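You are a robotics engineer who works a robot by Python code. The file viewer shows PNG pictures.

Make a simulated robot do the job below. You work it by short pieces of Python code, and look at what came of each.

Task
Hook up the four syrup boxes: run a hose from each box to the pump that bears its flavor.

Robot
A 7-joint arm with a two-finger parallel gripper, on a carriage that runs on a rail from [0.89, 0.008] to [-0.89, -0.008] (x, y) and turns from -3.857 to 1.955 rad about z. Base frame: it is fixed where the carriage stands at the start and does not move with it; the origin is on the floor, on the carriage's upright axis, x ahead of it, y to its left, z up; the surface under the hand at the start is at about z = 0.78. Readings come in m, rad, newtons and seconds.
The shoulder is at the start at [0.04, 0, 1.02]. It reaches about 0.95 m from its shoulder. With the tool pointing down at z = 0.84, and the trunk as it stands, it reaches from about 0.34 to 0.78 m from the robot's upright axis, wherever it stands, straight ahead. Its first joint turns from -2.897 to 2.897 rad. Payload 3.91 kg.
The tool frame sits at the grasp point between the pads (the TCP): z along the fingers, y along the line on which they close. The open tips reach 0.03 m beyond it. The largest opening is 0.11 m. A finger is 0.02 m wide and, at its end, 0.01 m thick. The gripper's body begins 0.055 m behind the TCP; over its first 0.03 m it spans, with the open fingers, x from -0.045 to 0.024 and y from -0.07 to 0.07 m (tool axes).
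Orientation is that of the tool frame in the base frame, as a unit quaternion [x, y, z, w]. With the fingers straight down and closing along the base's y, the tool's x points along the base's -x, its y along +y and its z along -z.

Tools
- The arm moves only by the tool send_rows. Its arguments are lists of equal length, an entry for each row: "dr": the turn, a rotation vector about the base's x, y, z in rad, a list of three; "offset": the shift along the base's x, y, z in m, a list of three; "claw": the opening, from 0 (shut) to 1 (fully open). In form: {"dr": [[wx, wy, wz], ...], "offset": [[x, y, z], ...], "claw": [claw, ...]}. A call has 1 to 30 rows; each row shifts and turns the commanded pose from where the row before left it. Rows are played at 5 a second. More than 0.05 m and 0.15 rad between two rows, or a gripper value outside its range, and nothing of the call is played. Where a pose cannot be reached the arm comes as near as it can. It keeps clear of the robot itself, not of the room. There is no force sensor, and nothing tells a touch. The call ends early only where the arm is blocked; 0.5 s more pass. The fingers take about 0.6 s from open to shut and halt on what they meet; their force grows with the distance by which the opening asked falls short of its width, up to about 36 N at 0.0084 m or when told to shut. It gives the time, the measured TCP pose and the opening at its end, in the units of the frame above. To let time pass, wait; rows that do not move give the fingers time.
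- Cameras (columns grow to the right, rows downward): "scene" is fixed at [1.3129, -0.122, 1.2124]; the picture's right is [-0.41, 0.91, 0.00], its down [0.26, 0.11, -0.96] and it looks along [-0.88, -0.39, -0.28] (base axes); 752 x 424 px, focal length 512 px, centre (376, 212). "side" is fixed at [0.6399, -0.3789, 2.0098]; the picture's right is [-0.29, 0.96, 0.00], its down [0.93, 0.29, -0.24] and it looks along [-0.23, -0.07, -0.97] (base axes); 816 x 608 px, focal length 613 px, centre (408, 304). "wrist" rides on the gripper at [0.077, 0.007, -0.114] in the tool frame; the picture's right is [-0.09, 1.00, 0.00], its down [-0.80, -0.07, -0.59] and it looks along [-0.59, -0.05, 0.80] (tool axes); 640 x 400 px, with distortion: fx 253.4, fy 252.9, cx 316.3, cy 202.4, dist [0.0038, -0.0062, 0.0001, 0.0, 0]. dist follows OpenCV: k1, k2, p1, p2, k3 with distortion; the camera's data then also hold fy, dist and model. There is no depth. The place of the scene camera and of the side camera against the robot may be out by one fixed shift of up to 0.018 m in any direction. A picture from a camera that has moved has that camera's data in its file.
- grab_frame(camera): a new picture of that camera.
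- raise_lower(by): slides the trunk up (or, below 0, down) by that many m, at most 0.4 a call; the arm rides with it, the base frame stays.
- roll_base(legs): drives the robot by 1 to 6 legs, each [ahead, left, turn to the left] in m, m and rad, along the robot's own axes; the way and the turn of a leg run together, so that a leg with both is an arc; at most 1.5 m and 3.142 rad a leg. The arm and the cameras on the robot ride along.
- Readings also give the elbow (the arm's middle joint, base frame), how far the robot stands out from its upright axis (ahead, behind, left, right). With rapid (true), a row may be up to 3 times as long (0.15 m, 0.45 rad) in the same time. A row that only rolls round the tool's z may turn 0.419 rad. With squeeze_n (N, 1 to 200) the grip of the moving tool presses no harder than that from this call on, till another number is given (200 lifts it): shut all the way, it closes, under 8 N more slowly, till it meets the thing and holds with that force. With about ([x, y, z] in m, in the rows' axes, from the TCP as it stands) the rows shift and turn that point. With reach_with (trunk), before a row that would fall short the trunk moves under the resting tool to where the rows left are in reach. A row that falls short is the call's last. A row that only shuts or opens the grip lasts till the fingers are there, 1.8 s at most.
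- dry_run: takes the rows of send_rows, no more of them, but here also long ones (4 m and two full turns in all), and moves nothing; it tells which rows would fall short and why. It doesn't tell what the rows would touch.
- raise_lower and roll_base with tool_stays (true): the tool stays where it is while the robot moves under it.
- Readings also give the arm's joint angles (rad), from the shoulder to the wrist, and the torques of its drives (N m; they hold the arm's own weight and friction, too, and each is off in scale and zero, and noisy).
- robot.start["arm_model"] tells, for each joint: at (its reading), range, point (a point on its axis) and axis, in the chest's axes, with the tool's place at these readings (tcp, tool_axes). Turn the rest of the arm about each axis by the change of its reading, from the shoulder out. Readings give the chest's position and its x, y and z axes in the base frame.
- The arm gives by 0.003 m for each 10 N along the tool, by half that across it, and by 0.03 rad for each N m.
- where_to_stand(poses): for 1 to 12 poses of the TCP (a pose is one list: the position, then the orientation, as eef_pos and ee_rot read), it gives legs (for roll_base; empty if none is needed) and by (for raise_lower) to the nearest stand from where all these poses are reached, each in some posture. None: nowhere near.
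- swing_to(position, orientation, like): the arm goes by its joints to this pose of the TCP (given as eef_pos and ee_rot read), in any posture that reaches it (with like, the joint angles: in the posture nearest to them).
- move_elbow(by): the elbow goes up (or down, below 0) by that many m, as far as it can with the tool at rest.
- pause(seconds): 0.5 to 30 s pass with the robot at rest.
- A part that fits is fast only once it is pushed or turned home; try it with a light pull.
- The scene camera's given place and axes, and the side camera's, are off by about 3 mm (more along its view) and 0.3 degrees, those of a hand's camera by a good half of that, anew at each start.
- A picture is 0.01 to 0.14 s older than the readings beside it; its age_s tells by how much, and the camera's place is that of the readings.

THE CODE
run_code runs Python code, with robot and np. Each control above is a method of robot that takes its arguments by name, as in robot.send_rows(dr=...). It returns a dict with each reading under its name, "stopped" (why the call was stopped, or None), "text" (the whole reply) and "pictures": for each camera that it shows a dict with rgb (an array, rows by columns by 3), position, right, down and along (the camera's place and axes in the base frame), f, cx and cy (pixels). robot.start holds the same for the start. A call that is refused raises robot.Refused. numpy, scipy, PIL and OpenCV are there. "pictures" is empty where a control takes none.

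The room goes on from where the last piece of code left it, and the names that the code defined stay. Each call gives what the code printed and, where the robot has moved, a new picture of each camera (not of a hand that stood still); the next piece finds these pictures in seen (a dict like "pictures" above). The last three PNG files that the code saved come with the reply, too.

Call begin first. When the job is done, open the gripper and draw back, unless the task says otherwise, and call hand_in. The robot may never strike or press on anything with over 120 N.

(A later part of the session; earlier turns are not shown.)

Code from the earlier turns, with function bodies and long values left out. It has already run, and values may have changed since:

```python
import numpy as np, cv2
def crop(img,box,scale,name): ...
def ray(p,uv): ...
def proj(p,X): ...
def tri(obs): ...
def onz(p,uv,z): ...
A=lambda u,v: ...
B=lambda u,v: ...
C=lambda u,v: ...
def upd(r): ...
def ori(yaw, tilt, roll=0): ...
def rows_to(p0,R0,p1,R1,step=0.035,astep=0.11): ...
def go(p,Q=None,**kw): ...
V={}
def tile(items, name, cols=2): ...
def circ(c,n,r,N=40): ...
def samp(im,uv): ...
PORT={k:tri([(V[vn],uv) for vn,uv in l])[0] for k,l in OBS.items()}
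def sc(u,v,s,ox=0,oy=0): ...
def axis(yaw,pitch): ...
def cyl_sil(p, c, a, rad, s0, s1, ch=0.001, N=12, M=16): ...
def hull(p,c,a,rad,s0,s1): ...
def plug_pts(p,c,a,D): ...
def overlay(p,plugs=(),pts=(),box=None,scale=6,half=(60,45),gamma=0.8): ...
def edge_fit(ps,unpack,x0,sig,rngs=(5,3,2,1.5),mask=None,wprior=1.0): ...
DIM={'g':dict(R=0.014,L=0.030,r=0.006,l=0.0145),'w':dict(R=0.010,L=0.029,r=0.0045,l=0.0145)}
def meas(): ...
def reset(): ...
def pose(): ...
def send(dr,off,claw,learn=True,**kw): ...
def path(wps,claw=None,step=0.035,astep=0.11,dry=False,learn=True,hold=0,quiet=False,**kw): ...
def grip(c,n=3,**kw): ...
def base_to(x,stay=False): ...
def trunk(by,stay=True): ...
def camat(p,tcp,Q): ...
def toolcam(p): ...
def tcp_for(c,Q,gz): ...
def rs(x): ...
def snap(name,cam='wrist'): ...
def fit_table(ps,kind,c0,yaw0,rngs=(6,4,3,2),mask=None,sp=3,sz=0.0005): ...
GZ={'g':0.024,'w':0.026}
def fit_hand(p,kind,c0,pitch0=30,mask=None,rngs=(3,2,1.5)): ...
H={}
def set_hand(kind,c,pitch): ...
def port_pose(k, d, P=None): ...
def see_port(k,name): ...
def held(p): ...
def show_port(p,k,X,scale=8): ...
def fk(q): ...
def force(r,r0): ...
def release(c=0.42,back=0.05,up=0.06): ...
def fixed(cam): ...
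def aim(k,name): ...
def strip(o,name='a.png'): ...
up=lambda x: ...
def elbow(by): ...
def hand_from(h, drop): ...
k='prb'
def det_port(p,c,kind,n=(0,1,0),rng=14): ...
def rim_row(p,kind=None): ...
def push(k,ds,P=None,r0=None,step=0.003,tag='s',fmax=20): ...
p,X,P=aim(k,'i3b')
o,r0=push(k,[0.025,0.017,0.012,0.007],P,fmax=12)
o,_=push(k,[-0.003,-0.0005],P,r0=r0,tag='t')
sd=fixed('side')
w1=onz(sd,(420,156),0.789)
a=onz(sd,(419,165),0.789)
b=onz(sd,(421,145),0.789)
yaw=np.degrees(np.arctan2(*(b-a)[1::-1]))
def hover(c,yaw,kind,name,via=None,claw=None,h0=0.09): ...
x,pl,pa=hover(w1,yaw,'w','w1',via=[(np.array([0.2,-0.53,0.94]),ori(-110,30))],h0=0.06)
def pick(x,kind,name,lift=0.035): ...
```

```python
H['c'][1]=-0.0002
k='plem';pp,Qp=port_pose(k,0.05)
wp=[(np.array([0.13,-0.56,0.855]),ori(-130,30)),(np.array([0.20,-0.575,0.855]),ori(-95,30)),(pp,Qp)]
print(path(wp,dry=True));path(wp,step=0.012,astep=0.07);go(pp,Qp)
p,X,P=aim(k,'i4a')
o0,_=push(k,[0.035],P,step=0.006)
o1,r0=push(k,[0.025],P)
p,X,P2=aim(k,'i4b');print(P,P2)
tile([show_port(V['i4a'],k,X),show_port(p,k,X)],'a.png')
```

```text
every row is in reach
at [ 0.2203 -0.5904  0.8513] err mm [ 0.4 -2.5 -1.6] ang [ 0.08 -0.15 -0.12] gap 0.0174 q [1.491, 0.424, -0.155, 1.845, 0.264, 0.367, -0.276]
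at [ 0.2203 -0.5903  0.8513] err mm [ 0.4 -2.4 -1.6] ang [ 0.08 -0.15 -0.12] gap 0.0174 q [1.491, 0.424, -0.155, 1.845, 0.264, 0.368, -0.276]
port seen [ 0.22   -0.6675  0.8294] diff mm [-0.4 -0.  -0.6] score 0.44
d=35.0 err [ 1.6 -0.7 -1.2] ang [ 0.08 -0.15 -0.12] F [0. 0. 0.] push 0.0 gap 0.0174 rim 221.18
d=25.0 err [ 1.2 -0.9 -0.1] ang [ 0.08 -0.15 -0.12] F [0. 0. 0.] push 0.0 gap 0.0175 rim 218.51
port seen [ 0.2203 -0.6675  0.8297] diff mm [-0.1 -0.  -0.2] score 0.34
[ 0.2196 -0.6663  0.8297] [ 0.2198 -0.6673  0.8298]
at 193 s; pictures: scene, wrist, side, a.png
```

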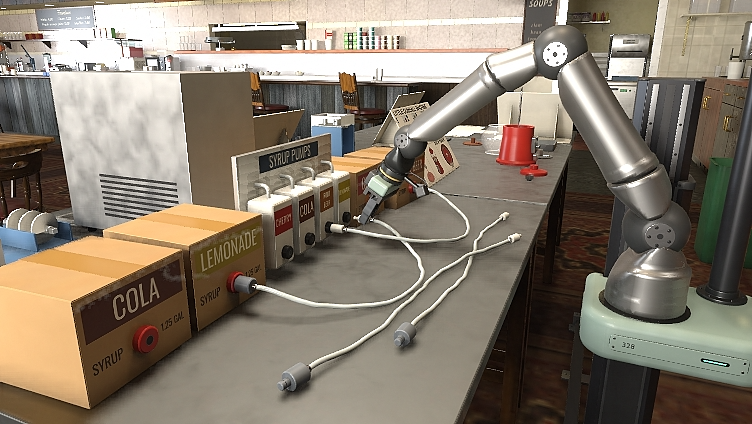

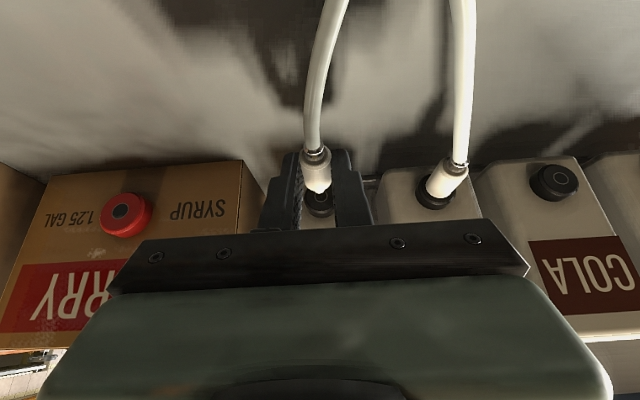

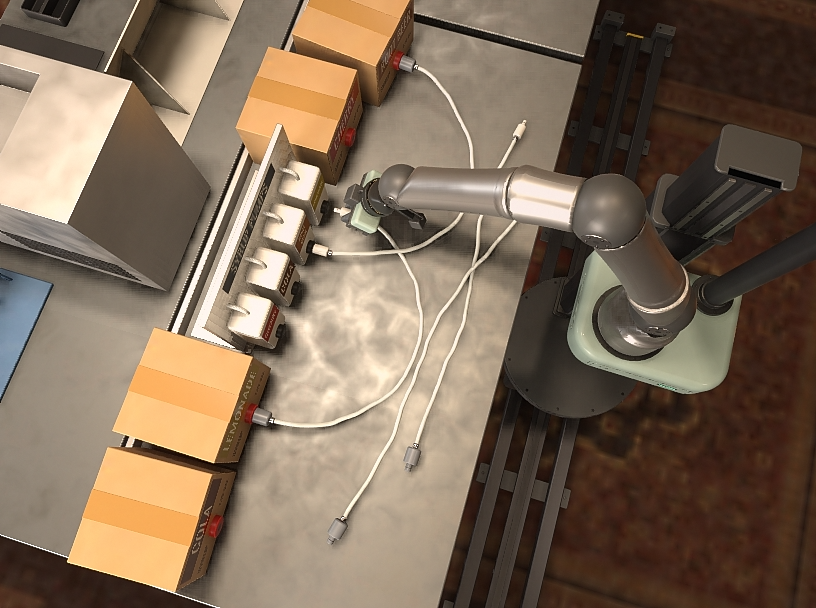

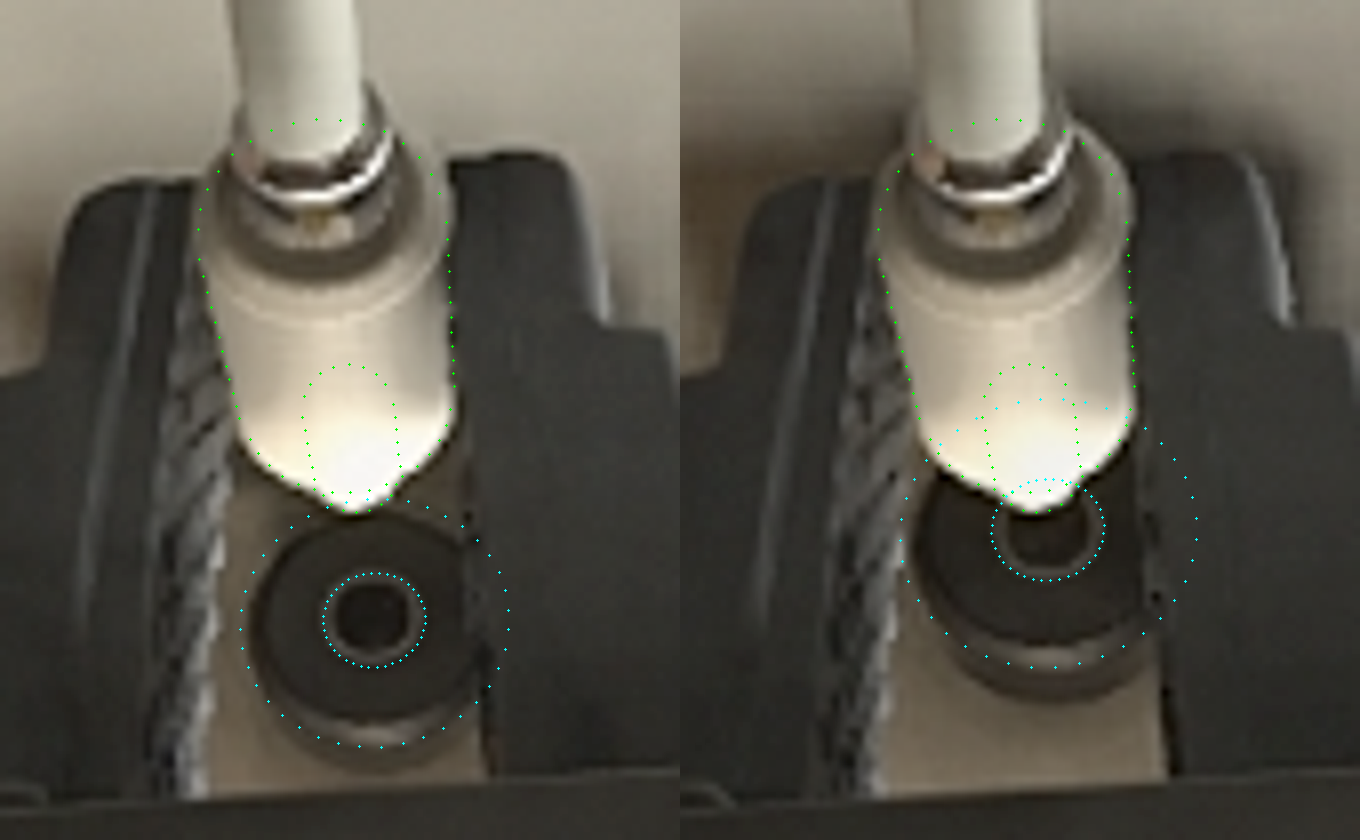

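```python
P=(P+P2)/2+[0,0,0.0004]
o,_=push(k,[0.017,0.012,0.007,0.003,0.0,-0.002,-0.004,-0.0055],P,r0=r0,fmax=15)
o2,_=push(k,[0.0,0.0035],P,r0=r0,tag='t');strip(o+o2)
```

```text
d=17.0 err [ 0.6 -0.4 -1.4] ang [ 0.08 -0.15 -0.12] F [0.6 2.6 2.4] push -2.6 gap 0.0175 rim 214.79
d=12.0 err [ 0.8  0.  -2. ] ang [ 0.26 -0.13 -0.05] F [0.4 1.7 1.9] push -1.7 gap 0.0175 rim 213.91
d=7.0 err [ 1.3  1.2 -1.4] ang [ 0.34 -0.21 -0.02] F [-0.7 -2.2  1.6] push 2.2 gap 0.0175 rim 212.28
d=3.0 err [ 1.   1.6 -1. ] ang [ 0.34 -0.21 -0.02] F [-0.9 -2.6  1.5] push 2.6 gap 0.0175 rim 211.29
d=0.0 err [ 1.2  1.8 -0.7] ang [ 0.42 -0.28 -0.  ] F [-0.7 -7.4  0.9] push 7.4 gap 0.0175 rim 209.89
d=-2.0 err [ 0.4  2.1 -0.7] ang [ 0.51 -0.18  0.05] F [-0.6 -7.1  2.6] push 7.1 gap 0.0175 rim 210.11
d=-4.0 err [ 0.4  3.4 -0.2] ang [ 0.57 -0.09  0.11] F [-1.5 -9.5  0.3] push 9.5 gap 0.0175 rim 210.57
d=-5.5 err [ 1.   2.4 -1.1] ang [ 0.57 -0.09  0.11] F [-1.3 -8.2  0.9] push 8.1 gap 0.0175 rim 209.54
d=0.0 err [ 1.2 -2.9 -1.6] ang [-0.25 -0.05  0.27] F [-1.3  7.7  3.8] push -7.8 gap 0.0175 rim 209.79
d=3.5 err [ 0.4 -4.9 -0.7] ang [-0.33 -0.01  0.09] F [-1.3 12.3  5.9] push -12.3 gap 0.0175 rim 209.81
at 200 s; pictures: scene, wrist, side, a.png
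```

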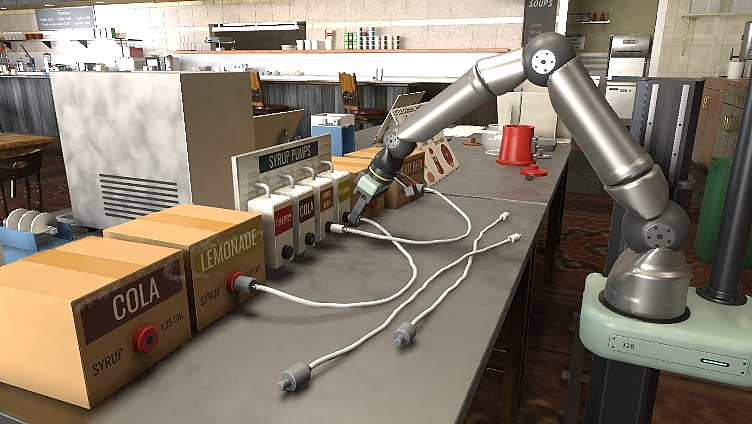

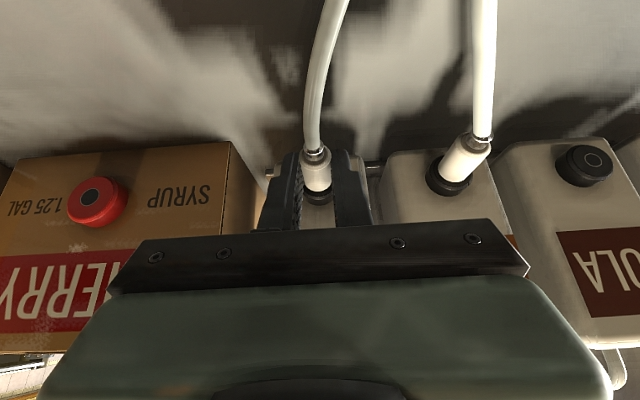

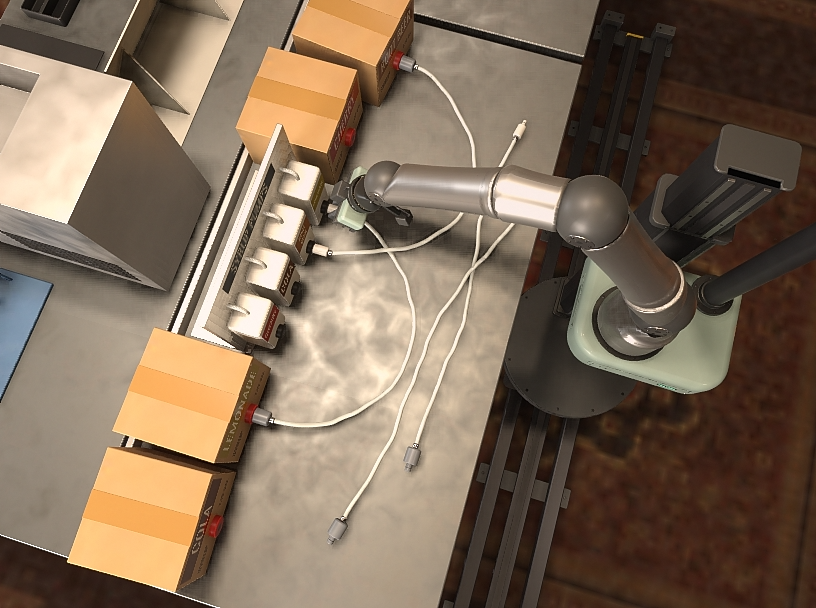

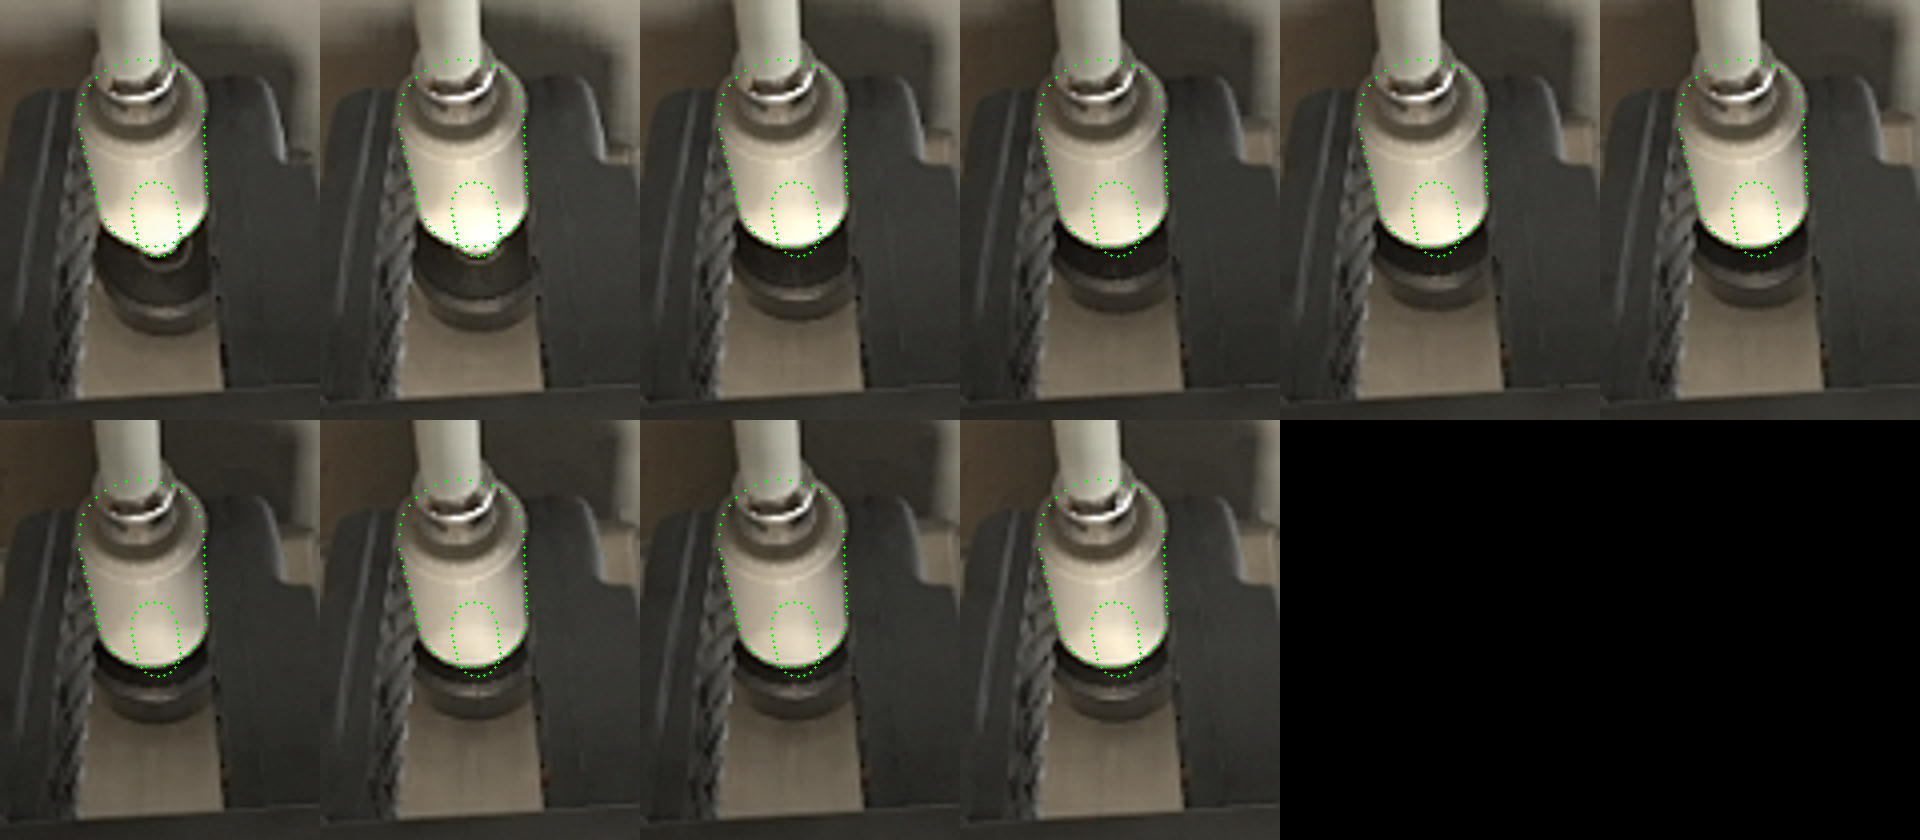

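```python
o,_=push(k,[-0.004,-0.007,-0.003],P,r0=r0,tag='t')
release(c=0.33);snap('rel4')
go([0.3,-0.50,0.98],ori(-70,30))
base_to(0.56)
sd=fixed('side');g3=onz(sd,(337.5,529),0.794);a=onz(sd,(343.5,517),0.794);b=onz(sd,(330,544),0.794);yaw=np.degrees(np.arctan2(*(b-a)[1::-1]));print(g3,yaw)
x,pl,pa=hover(g3,yaw,'g','g3',h0=0.06)
tile([overlay(pa,[pl],scale=7),overlay(V['rel4'],pts=[PORT['plem']],scale=7)],'a.png')
```

```text
d=-4.0 err [ 0.3  2.4 -0.2] ang [ 0.49 -0.01  0.09] F [-2.3 -6.5  1.7] push 6.5 gap 0.0175 rim 210.03
d=-7.0 err [ 0.6  3.2 -1.7] ang [ 0.77 -0.08  0.11] F [ -2.1 -12.    2.6] push 11.9 gap 0.0175 rim 209.2
d=-3.0 err [ 0.6 -0.6 -1.9] ang [ 0.41 -0.09  0.11] F [-1.8  0.7  4.6] push -0.7 gap 0.0175 rim 208.9
gap 0.0366 at [0.22, -0.6414, 0.8519]
at [ 0.2198 -0.5907  0.9128] err mm [ 0.6 -0.5 -0.3] ang [ 0.26 -0.09  0.11] gap 0.0366 q [1.445, 0.349, -0.215, 1.768, 0.216, 0.522, -0.229]
at [ 0.3011 -0.5016  0.9806] err mm [ 1.1 -1.6  0.6] ang [ 0.04 -0.03 -0.  ] gap 0.0366 q [1.408, 0.072, -0.108, 1.934, 0.257, 0.649, -0.461]
base [0.5535, 0.0049, 0.8997] tcp [0.652, -0.4985, 0.9804] [1.41, 0.073, -0.108, 1.93, 0.258, 0.651, -0.461]
[ 0.8075 -0.4508  0.794 ] -9.556657928163743
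every row is in reach
at [ 0.7972 -0.4496  0.876 ] err mm [ 1.6 -0.8  1.2] ang [ 0.26 -0.16  0.12] gap 0.0466 q [1.442, 0.297, 0.115, 1.962, 0.66, 0.785, -1.621]
fit [  0.8067  -0.4524   0.7938 -13.8832  -0.0467] 0.33
at 211 s; pictures: scene, wrist, side, a.png
```

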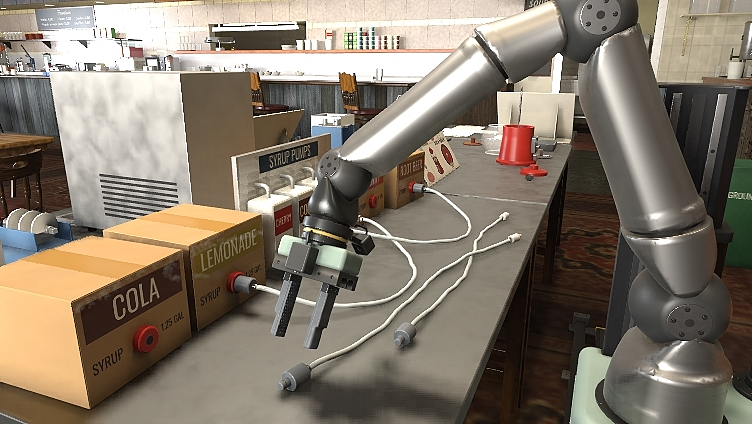

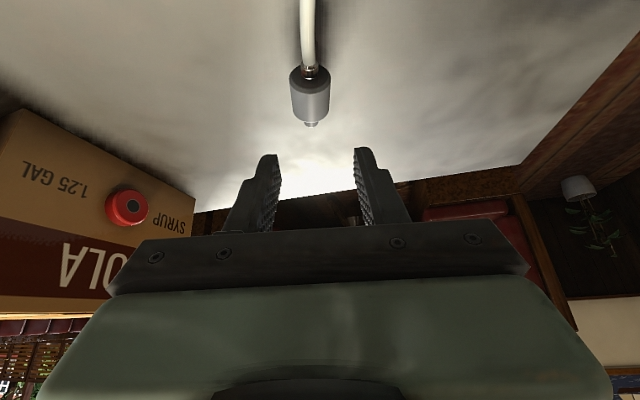

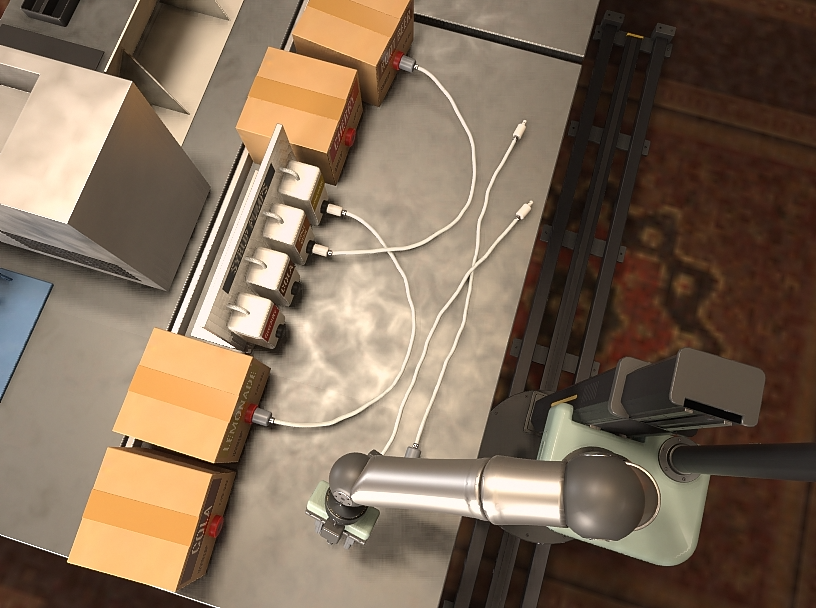

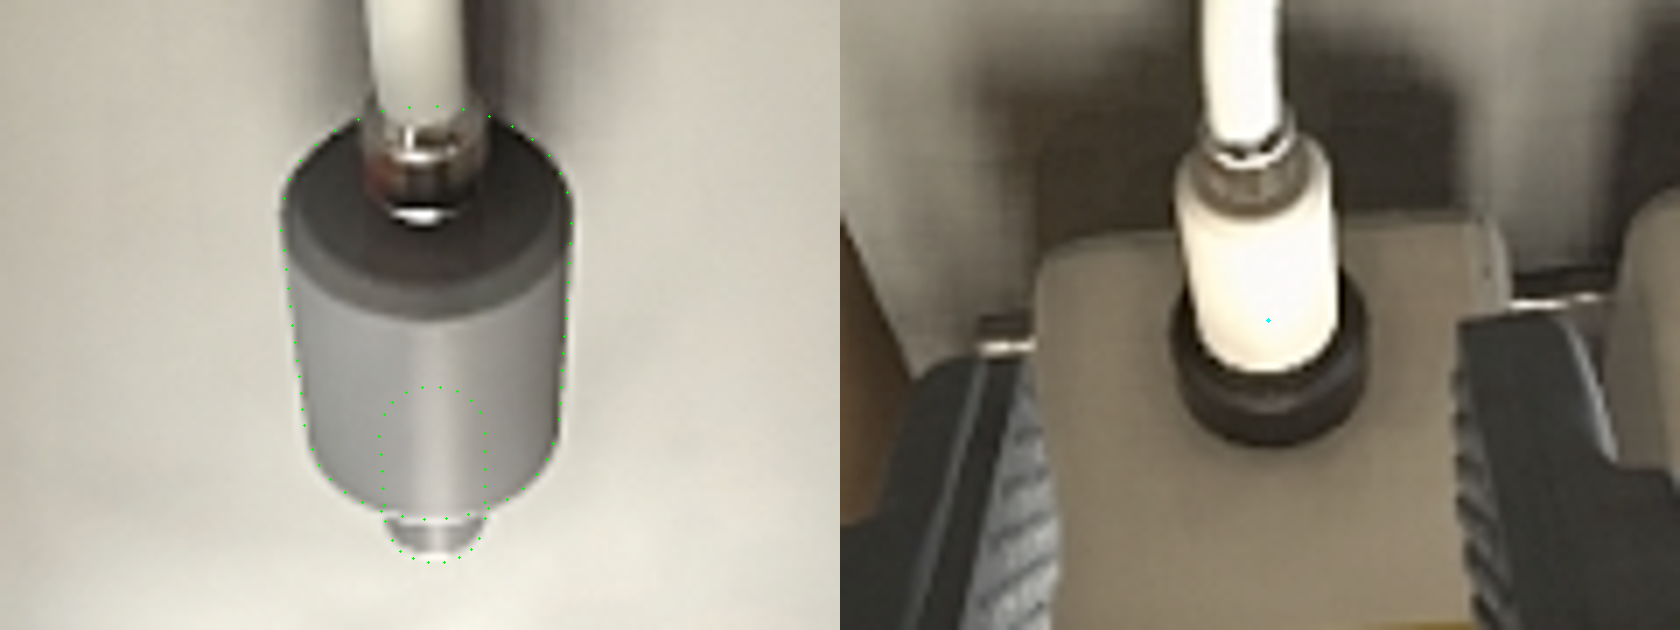

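```python
pick(x,'g','g3')
H['c'][1]=-0.0003
k='bcola';pp,Qp=port_pose(k,0.052)
wp=[(np.array([0.845,-0.51,0.855]),ori(-55,30)),(pp+[0,0.015,0],Qp),(pp,Qp)]
print(path(wp,dry=True));path(wp,step=0.012,astep=0.07)
p,X,P=aim(k,'i5a')
o0,_=push(k,[0.04],P,step=0.006)
p2,X2,P2=aim(k,'i5b');print(P,P2)
tile([show_port(p,k,X),show_port(p2,k,X2)],'b.png')
```

```text
at [ 0.7952 -0.449   0.8388] err mm [ 0.2  0.5 -1. ] ang [0.1  0.09 0.23] gap 0.0466 q [1.44, 0.337, 0.12, 2.025, 0.723, 0.66, -1.646]
fit [  0.8075  -0.4524   0.7938 -13.539    0.0098] 0.24
at [ 0.7975 -0.4488  0.8166] err mm [1.8 1.2 1.7] ang [ 0.1   0.1  -0.12] gap 0.0466 q [1.452, 0.382, 0.138, 2.04, 0.761, 0.609, -1.702]
hand [ 0.0011  0.      0.0242 29.2803 -0.0904] 0.11
gap 0.0262 at [0.7977, -0.4487, 0.8167]
at [ 0.7972 -0.4507  0.8505] err mm [ 1.5 -0.7  0.6] ang [-0.32  0.03 -0.34] gap 0.0262 q [1.431, 0.319, 0.113, 2.011, 0.71, 0.681, -1.623]
hand [ 0.0019 -0.0002  0.0232 29.9949 -0.1011] 0.31
in hand [ 0.0022 -0.0001  0.0227]
every row is in reach
at [ 0.856  -0.5787  0.8503] err mm [-2.  -0.2  0.2] ang [-0.09 -0.12  0.34] gap 0.0263 q [0.599, 0.642, -0.684, 1.642, 0.379, 0.503, 0.14]
port seen [ 0.8625 -0.6538  0.8298] diff mm [0.4 0.  0.4] score 0.27
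d=40.0 err [-0.3 -0.   1.2] ang [ 0.06 -0.16  0.18] F [0. 0. 0.] push 0.0 gap 0.0263 rim 225.57
port seen [ 0.8615 -0.6539  0.8297] diff mm [-0.6 -0.   0.4] score 0.22
[ 0.8631 -0.6541  0.8297] [ 0.8619 -0.6541  0.8294]
at 221 s; pictures: scene, wrist, side, a.png, b.png
```

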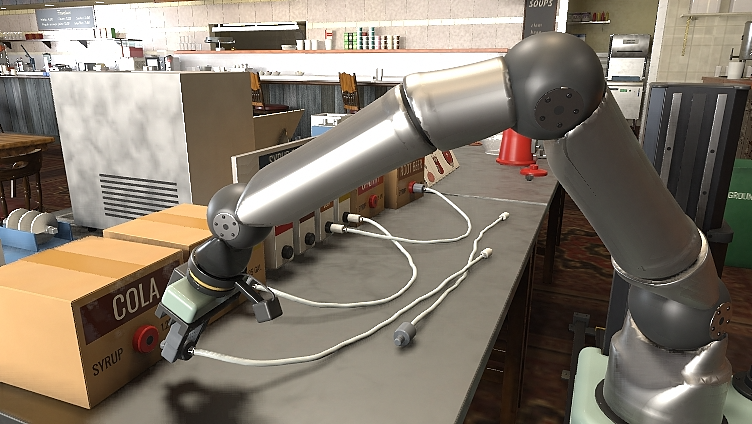

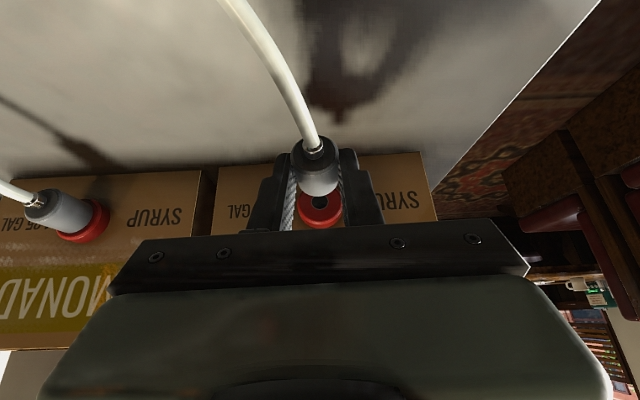

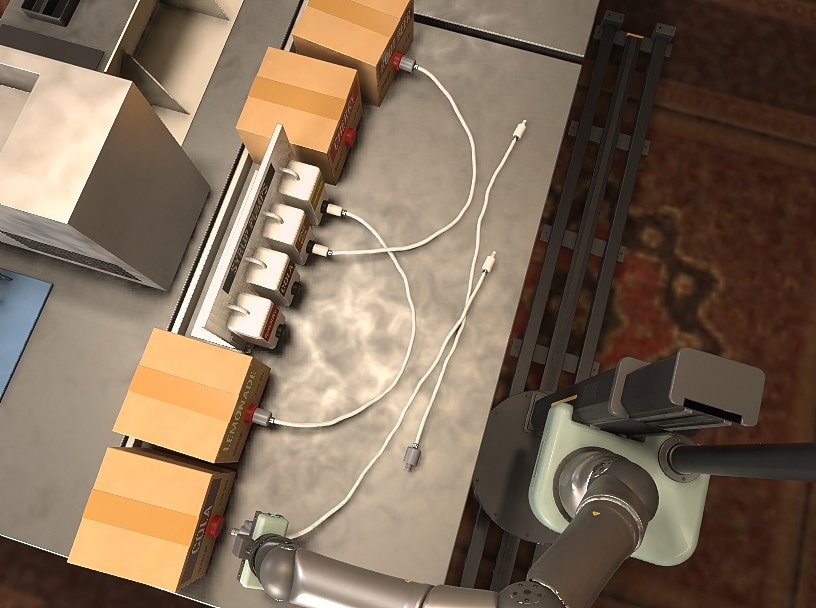

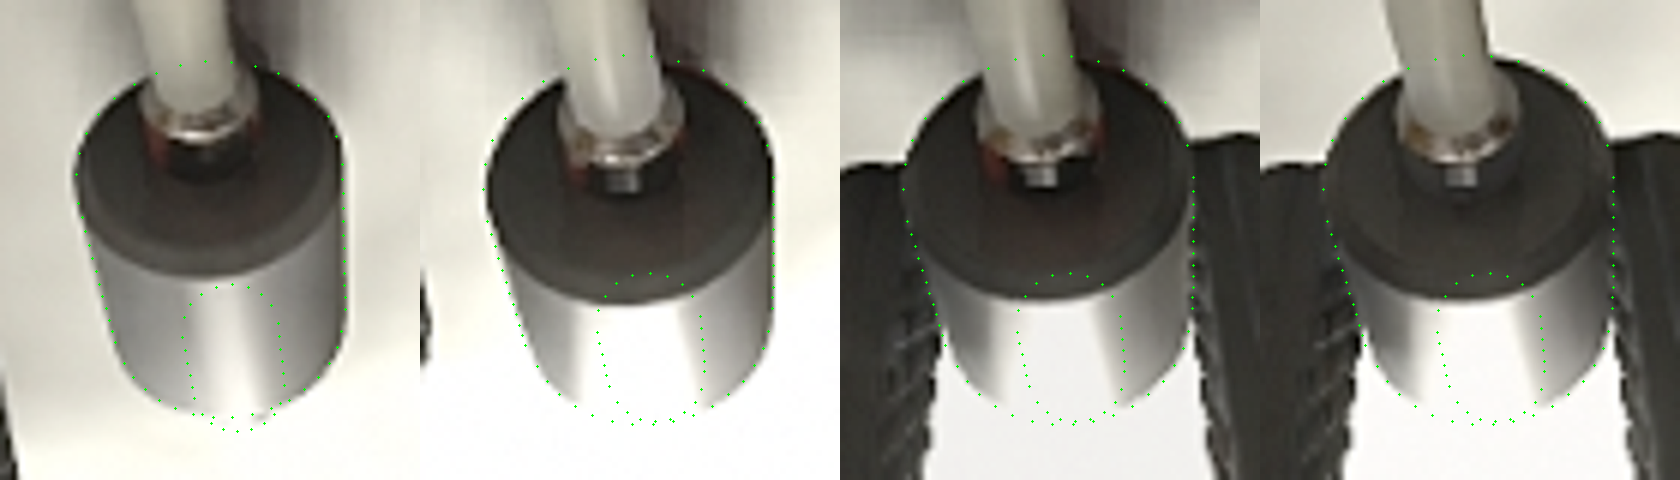

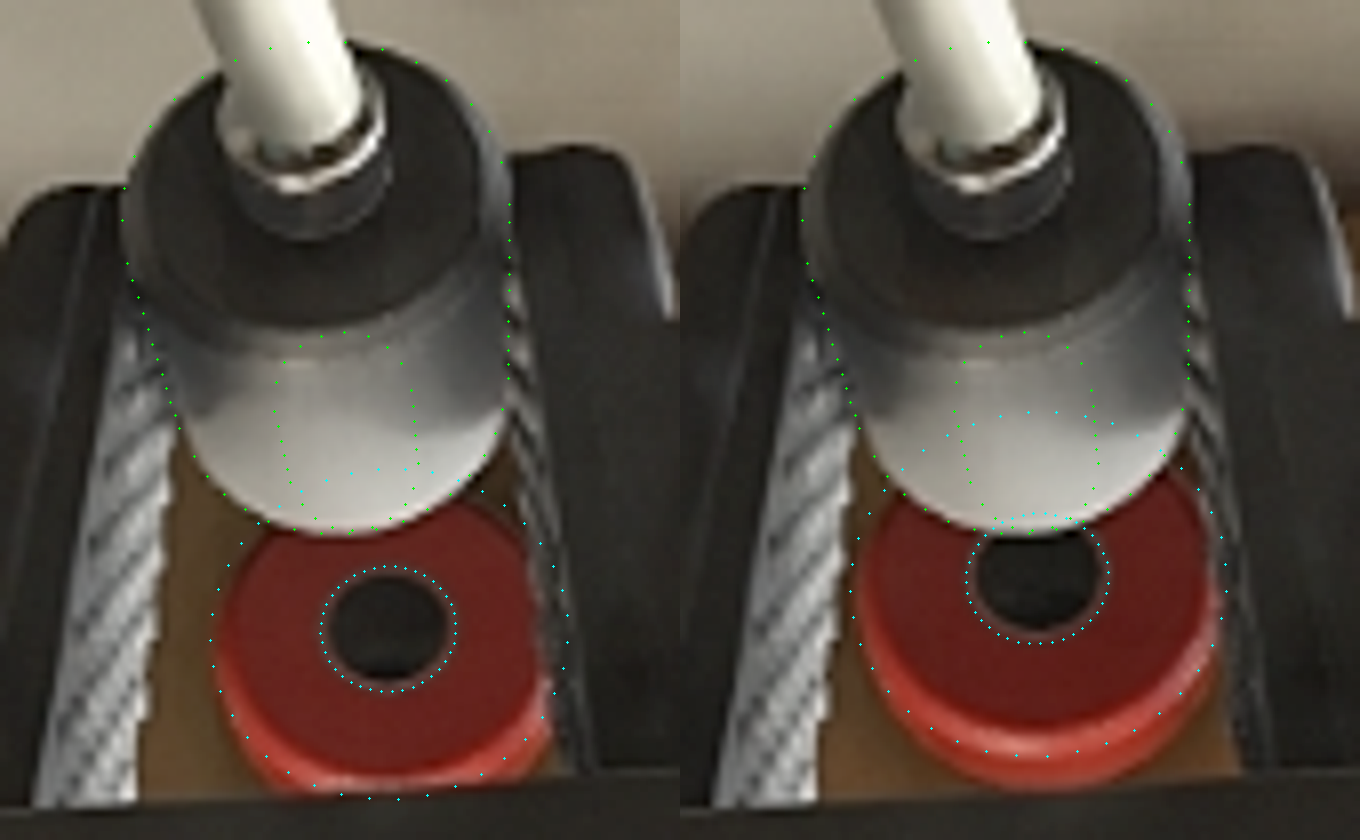

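```python
set_hand('g',[0.0013,-0.0002,0.0241],30)
P=0.3*P+0.7*P2
o,r0=push(k,[0.025,0.013,0.007,0.002,-0.001,-0.003,-0.005,-0.007],P,fmax=14)
o2,_=push(k,[0.0,0.003],P,r0=r0,tag='t');strip(o+o2)
```

```text
d=25.0 err [-0.6 -0.1  0.4] ang [ 0.06 -0.16  0.18] F [0. 0. 0.] push 0.0 gap 0.0263 rim 221.72
d=13.0 err [0.  1.4 0.6] ang [0.06 0.   0.14] F [ 0.5 -0.4  0.6] push 0.5 gap 0.0263 rim 216.92
d=7.0 err [-0.8  1.6  1.3] ang [0.31 0.07 0.04] F [ 1.7 -3.1  2.9] push 3.2 gap 0.0263 rim 214.33
d=2.0 err [0.  3.7 2.2] ang [ 0.4  -0.08  0.42] F [ 2.3 -8.8  1.3] push 8.9 gap 0.0263 rim 212.97
d=-1.0 err [0.1 2.5 2.3] ang [ 0.49  0.05 -0.04] F [ 2.7 -7.7  1.5] push 7.9 gap 0.0263 rim 211.58
d=-3.0 err [-0.3  3.5  2. ] ang [ 0.49  0.05 -0.04] F [ 2.8 -8.5  1. ] push 8.7 gap 0.0263 rim 210.46
d=-5.0 err [-0.4  5.4  2. ] ang [0.67 0.08 0.04] F [  2.7 -14.8   0.3] push 14.9 gap 0.0263 rim 210.48
force limit
d=0.0 err [-0.1  0.6  1.7] ang [0.16 0.06 0.04] F [1.5 1.1 2.5] push -1.0 gap 0.0263 rim 210.48
d=3.0 err [ 0.1 -2.3  1.6] ang [-0.1  -0.05 -0.02] F [1.7 6.7 4.3] push -6.6 gap 0.0263 rim 210.46
at 229 s; pictures: scene, wrist, side, a.png
```

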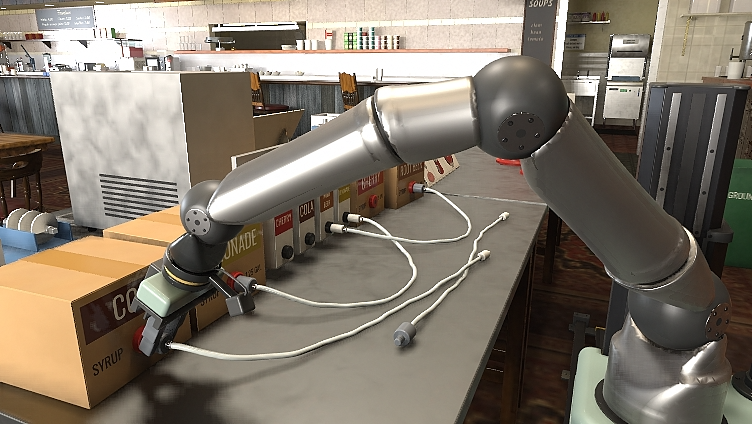

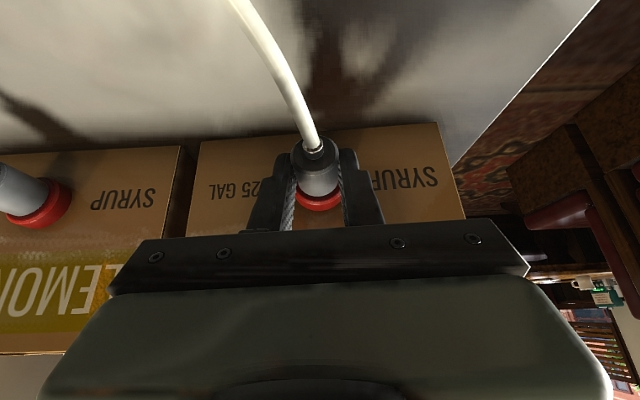

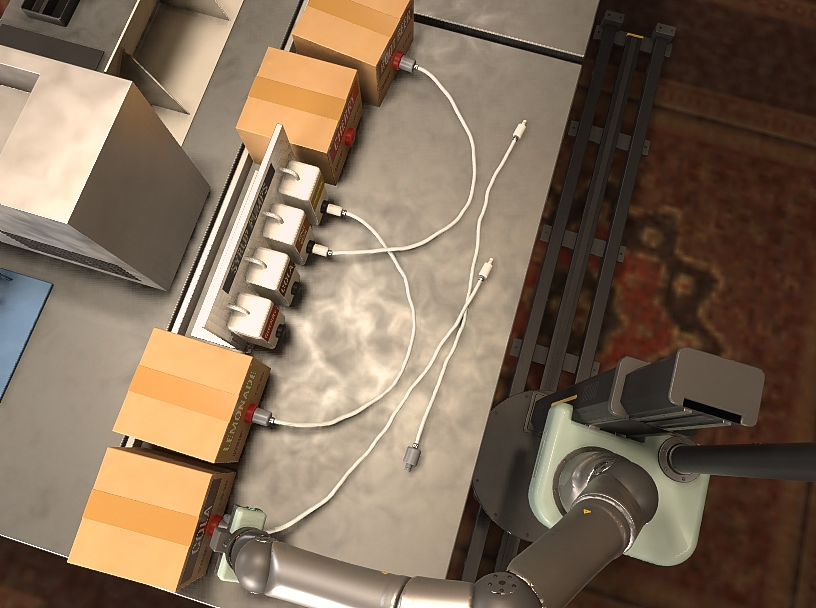

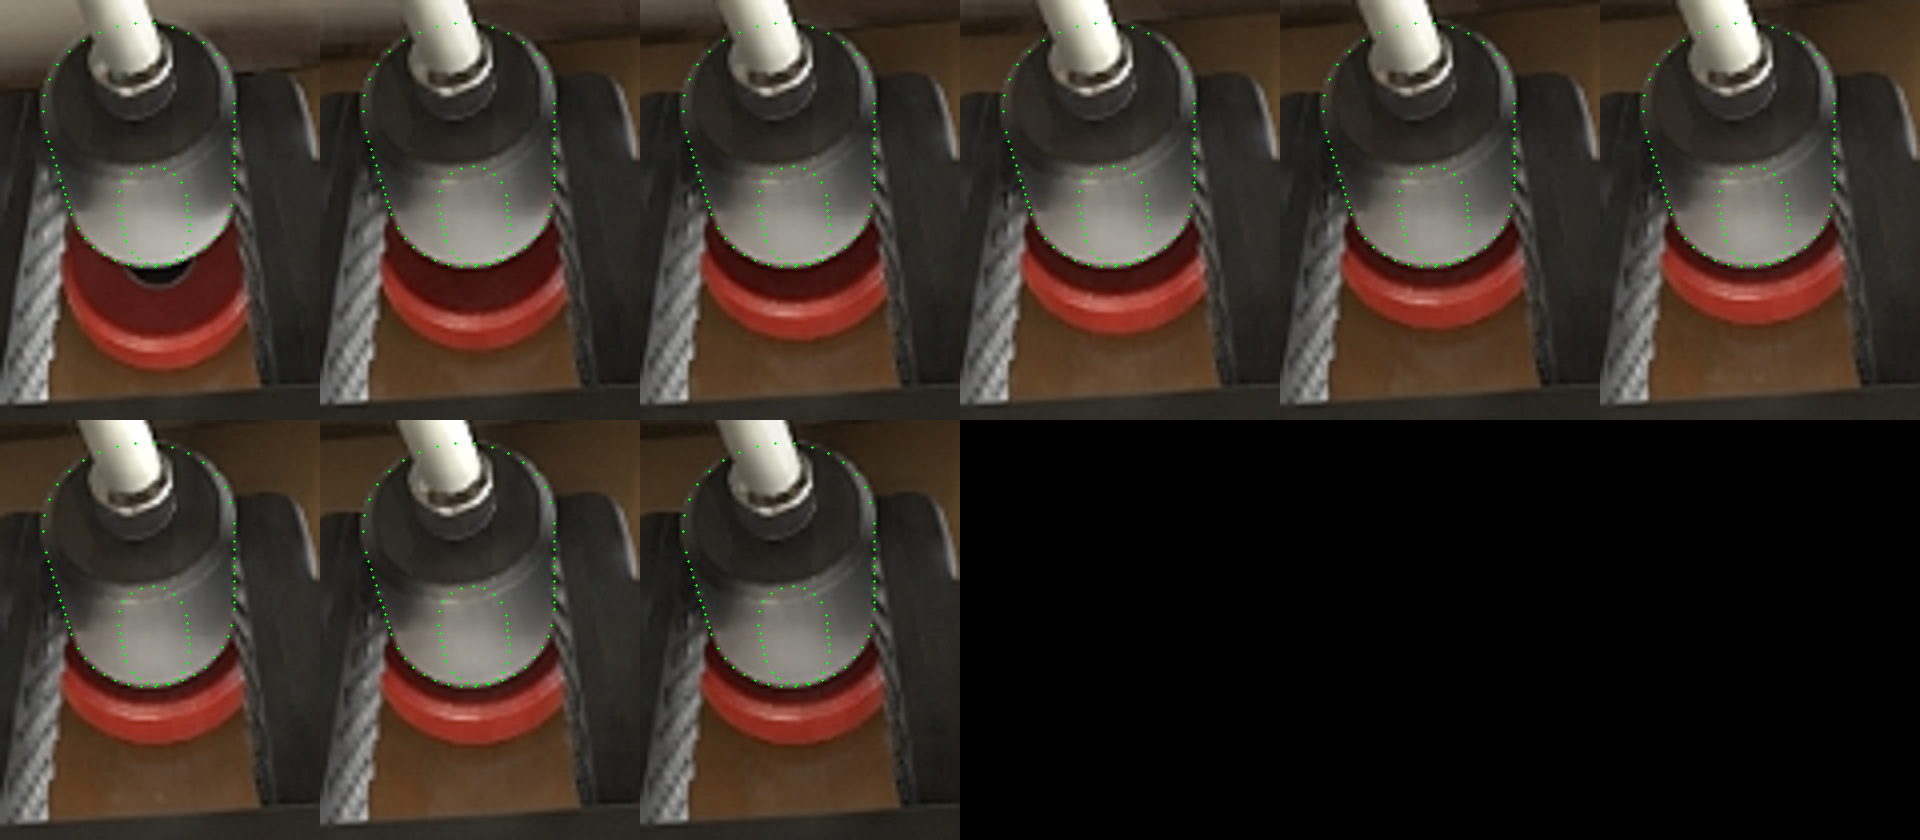

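```python
o,_=push(k,[0.0045,-0.004,-0.0005],P,r0=r0,tag='t')
release(c=0.42);snap('rel5')
go([0.62,-0.48,0.98],ori(-100,30))
sd=fixed('side');w3=onz(sd,(486,269),0.789);a=onz(sd,(482,277),0.789);b=onz(sd,(491,258),0.789);yaw=np.degrees(np.arctan2(*(b-a)[1::-1]));print(w3,yaw)
x,pl,pa=hover(w3,yaw,'w','w3',via=[(np.array([0.42,-0.42,0.96]),ori(-150,30))],h0=0.06,claw=0.27)
tile([overlay(pa,[pl],scale=7),overlay(V['rel5'],pts=[PORT['bcola']],scale=7)],'a.png')
```

```text
d=4.5 err [-1.  -2.9  0.1] ang [-0.17 -0.08  0.16] F [-0.6 11.4  5.3] push -11.5 gap 0.0263 rim 211.14
d=-4.0 err [-0.9  4.   0.1] ang [ 0.74  0.27 -0.18] F [ 3.3 -6.7  3.5] push 6.9 gap 0.0263 rim 210.44
d=-0.5 err [-0.8  0.7 -0.2] ang [ 0.15  0.22 -0.  ] F [1.5 0.8 2.5] push -0.7 gap 0.0263 rim 210.4
gap 0.0464 at [0.8618, -0.6283, 0.8512]
at [ 0.8588 -0.5802  0.9096] err mm [ 0.6 -0.4 -1.4] ang [0.08 0.14 0.02] gap 0.0464 q [0.569, 0.585, -0.737, 1.559, 0.312, 0.646, 0.188]
at [ 0.6204 -0.4812  0.9787] err mm [ 0.4 -1.2 -1.3] ang [-0.1   0.06  0.16] gap 0.0464 q [0.358, 0.051, -1.133, 1.995, -0.148, 0.621, 0.363]
[ 0.2374 -0.3204  0.789 ] 171.28131920897985
every row is in reach
at [ 0.2513 -0.3209  0.8735] err mm [0.8 1.5 1.6] ang [-0.14  0.12 -0.26] gap 0.0292 q [1.23, 0.463, -1.159, 2.065, -0.028, 0.583, 1.037]
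fit [  0.2406  -0.3232   0.7893 169.7993  -0.0474] 0.31
at 240 s; pictures: scene, wrist, side, a.png
```

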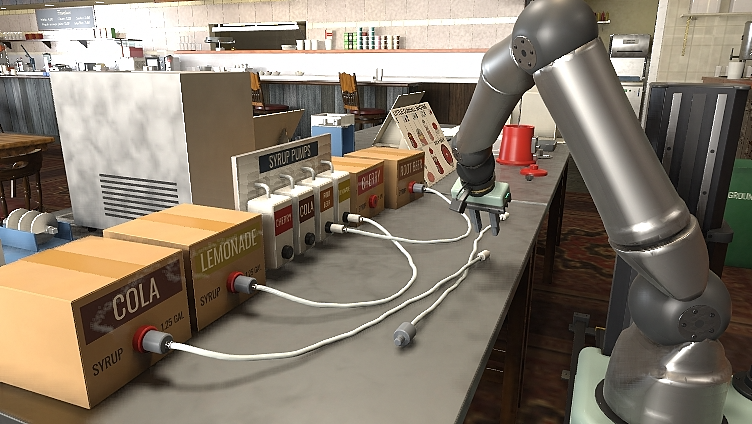

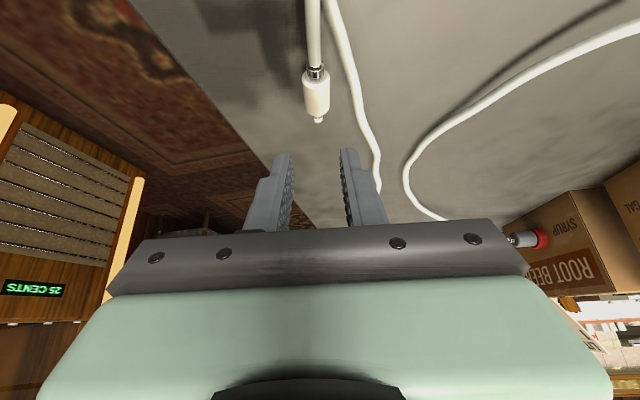

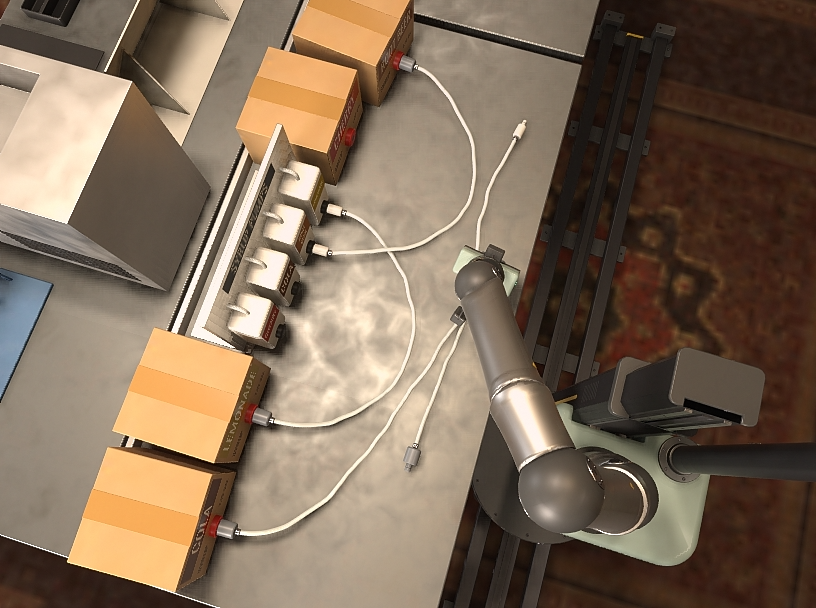

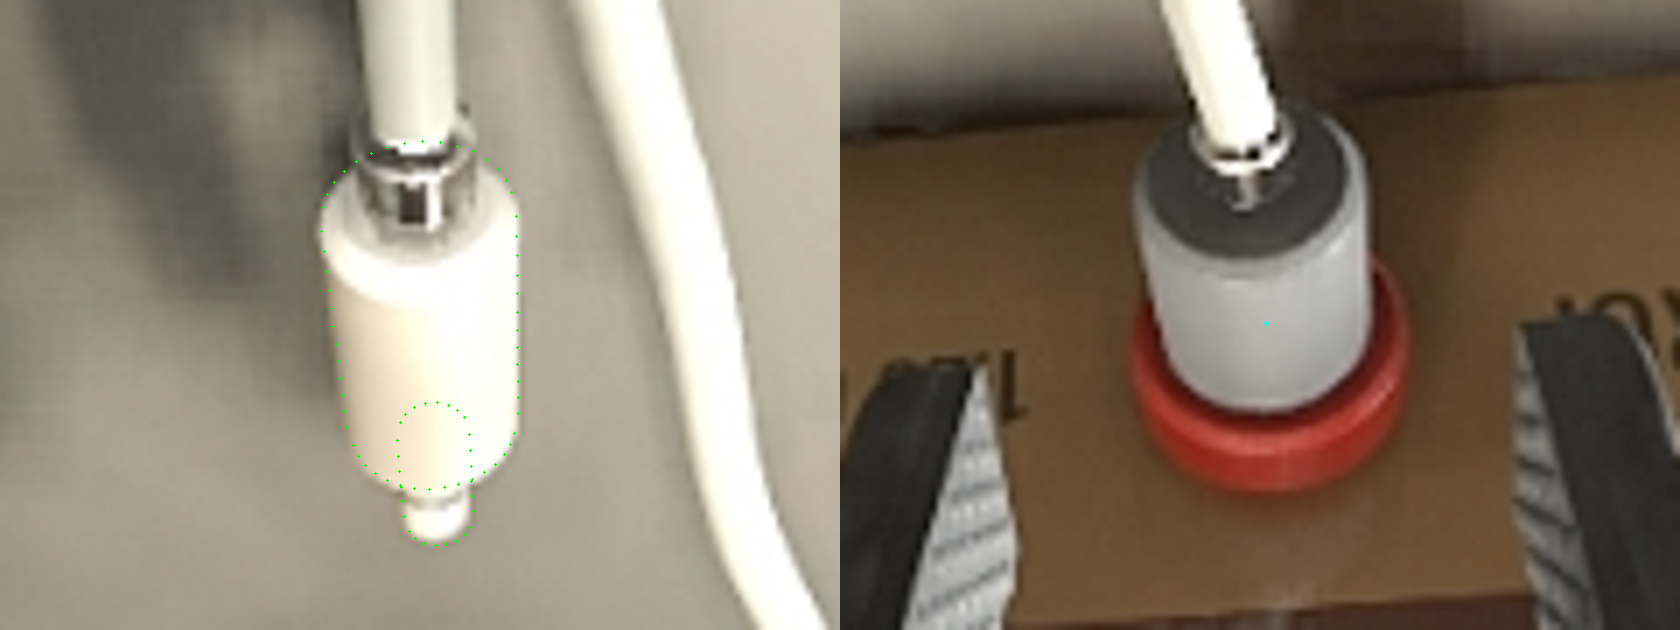

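```python
grip(0.235,n=4)
pick(x,'w','w3',lift=0.045)
```

```text
gap 0.0261 at [0.251, -0.3208, 0.8735]
at [ 0.2544 -0.3248  0.8377] err mm [0.7 0.7 0.6] ang [-0.08  0.03  0.13] gap 0.0261 q [1.279, 0.532, -1.094, 2.091, 0.024, 0.513, 1.051]
fit [  0.2401  -0.3231   0.7893 169.0311  -0.052 ] 0.32
at [ 0.2543 -0.3265  0.8173] err mm [ 1.3 -0.3  5.6] ang [-0.34  0.42 -0.21] gap 0.0259 q [1.316, 0.576, -1.051, 2.101, 0.061, 0.468, 1.061]
hand [ 0.0023 -0.0006  0.029  32.6999  0.3439] 0.38
gap 0.0172 at [0.2527, -0.3282, 0.8172]
at [ 0.253  -0.3258  0.8577] err mm [0.  0.4 1. ] ang [ 0.15  0.04 -0.01] gap 0.0172 q [1.243, 0.515, -1.14, 2.059, 0.012, 0.579, 1.059]
hand [ 0.0026  0.0003  0.029  32.3823  0.7821] 0.43
in hand [0.0055 0.0005 0.0233]
at 246 s; pictures: scene, wrist, side, a.png
```

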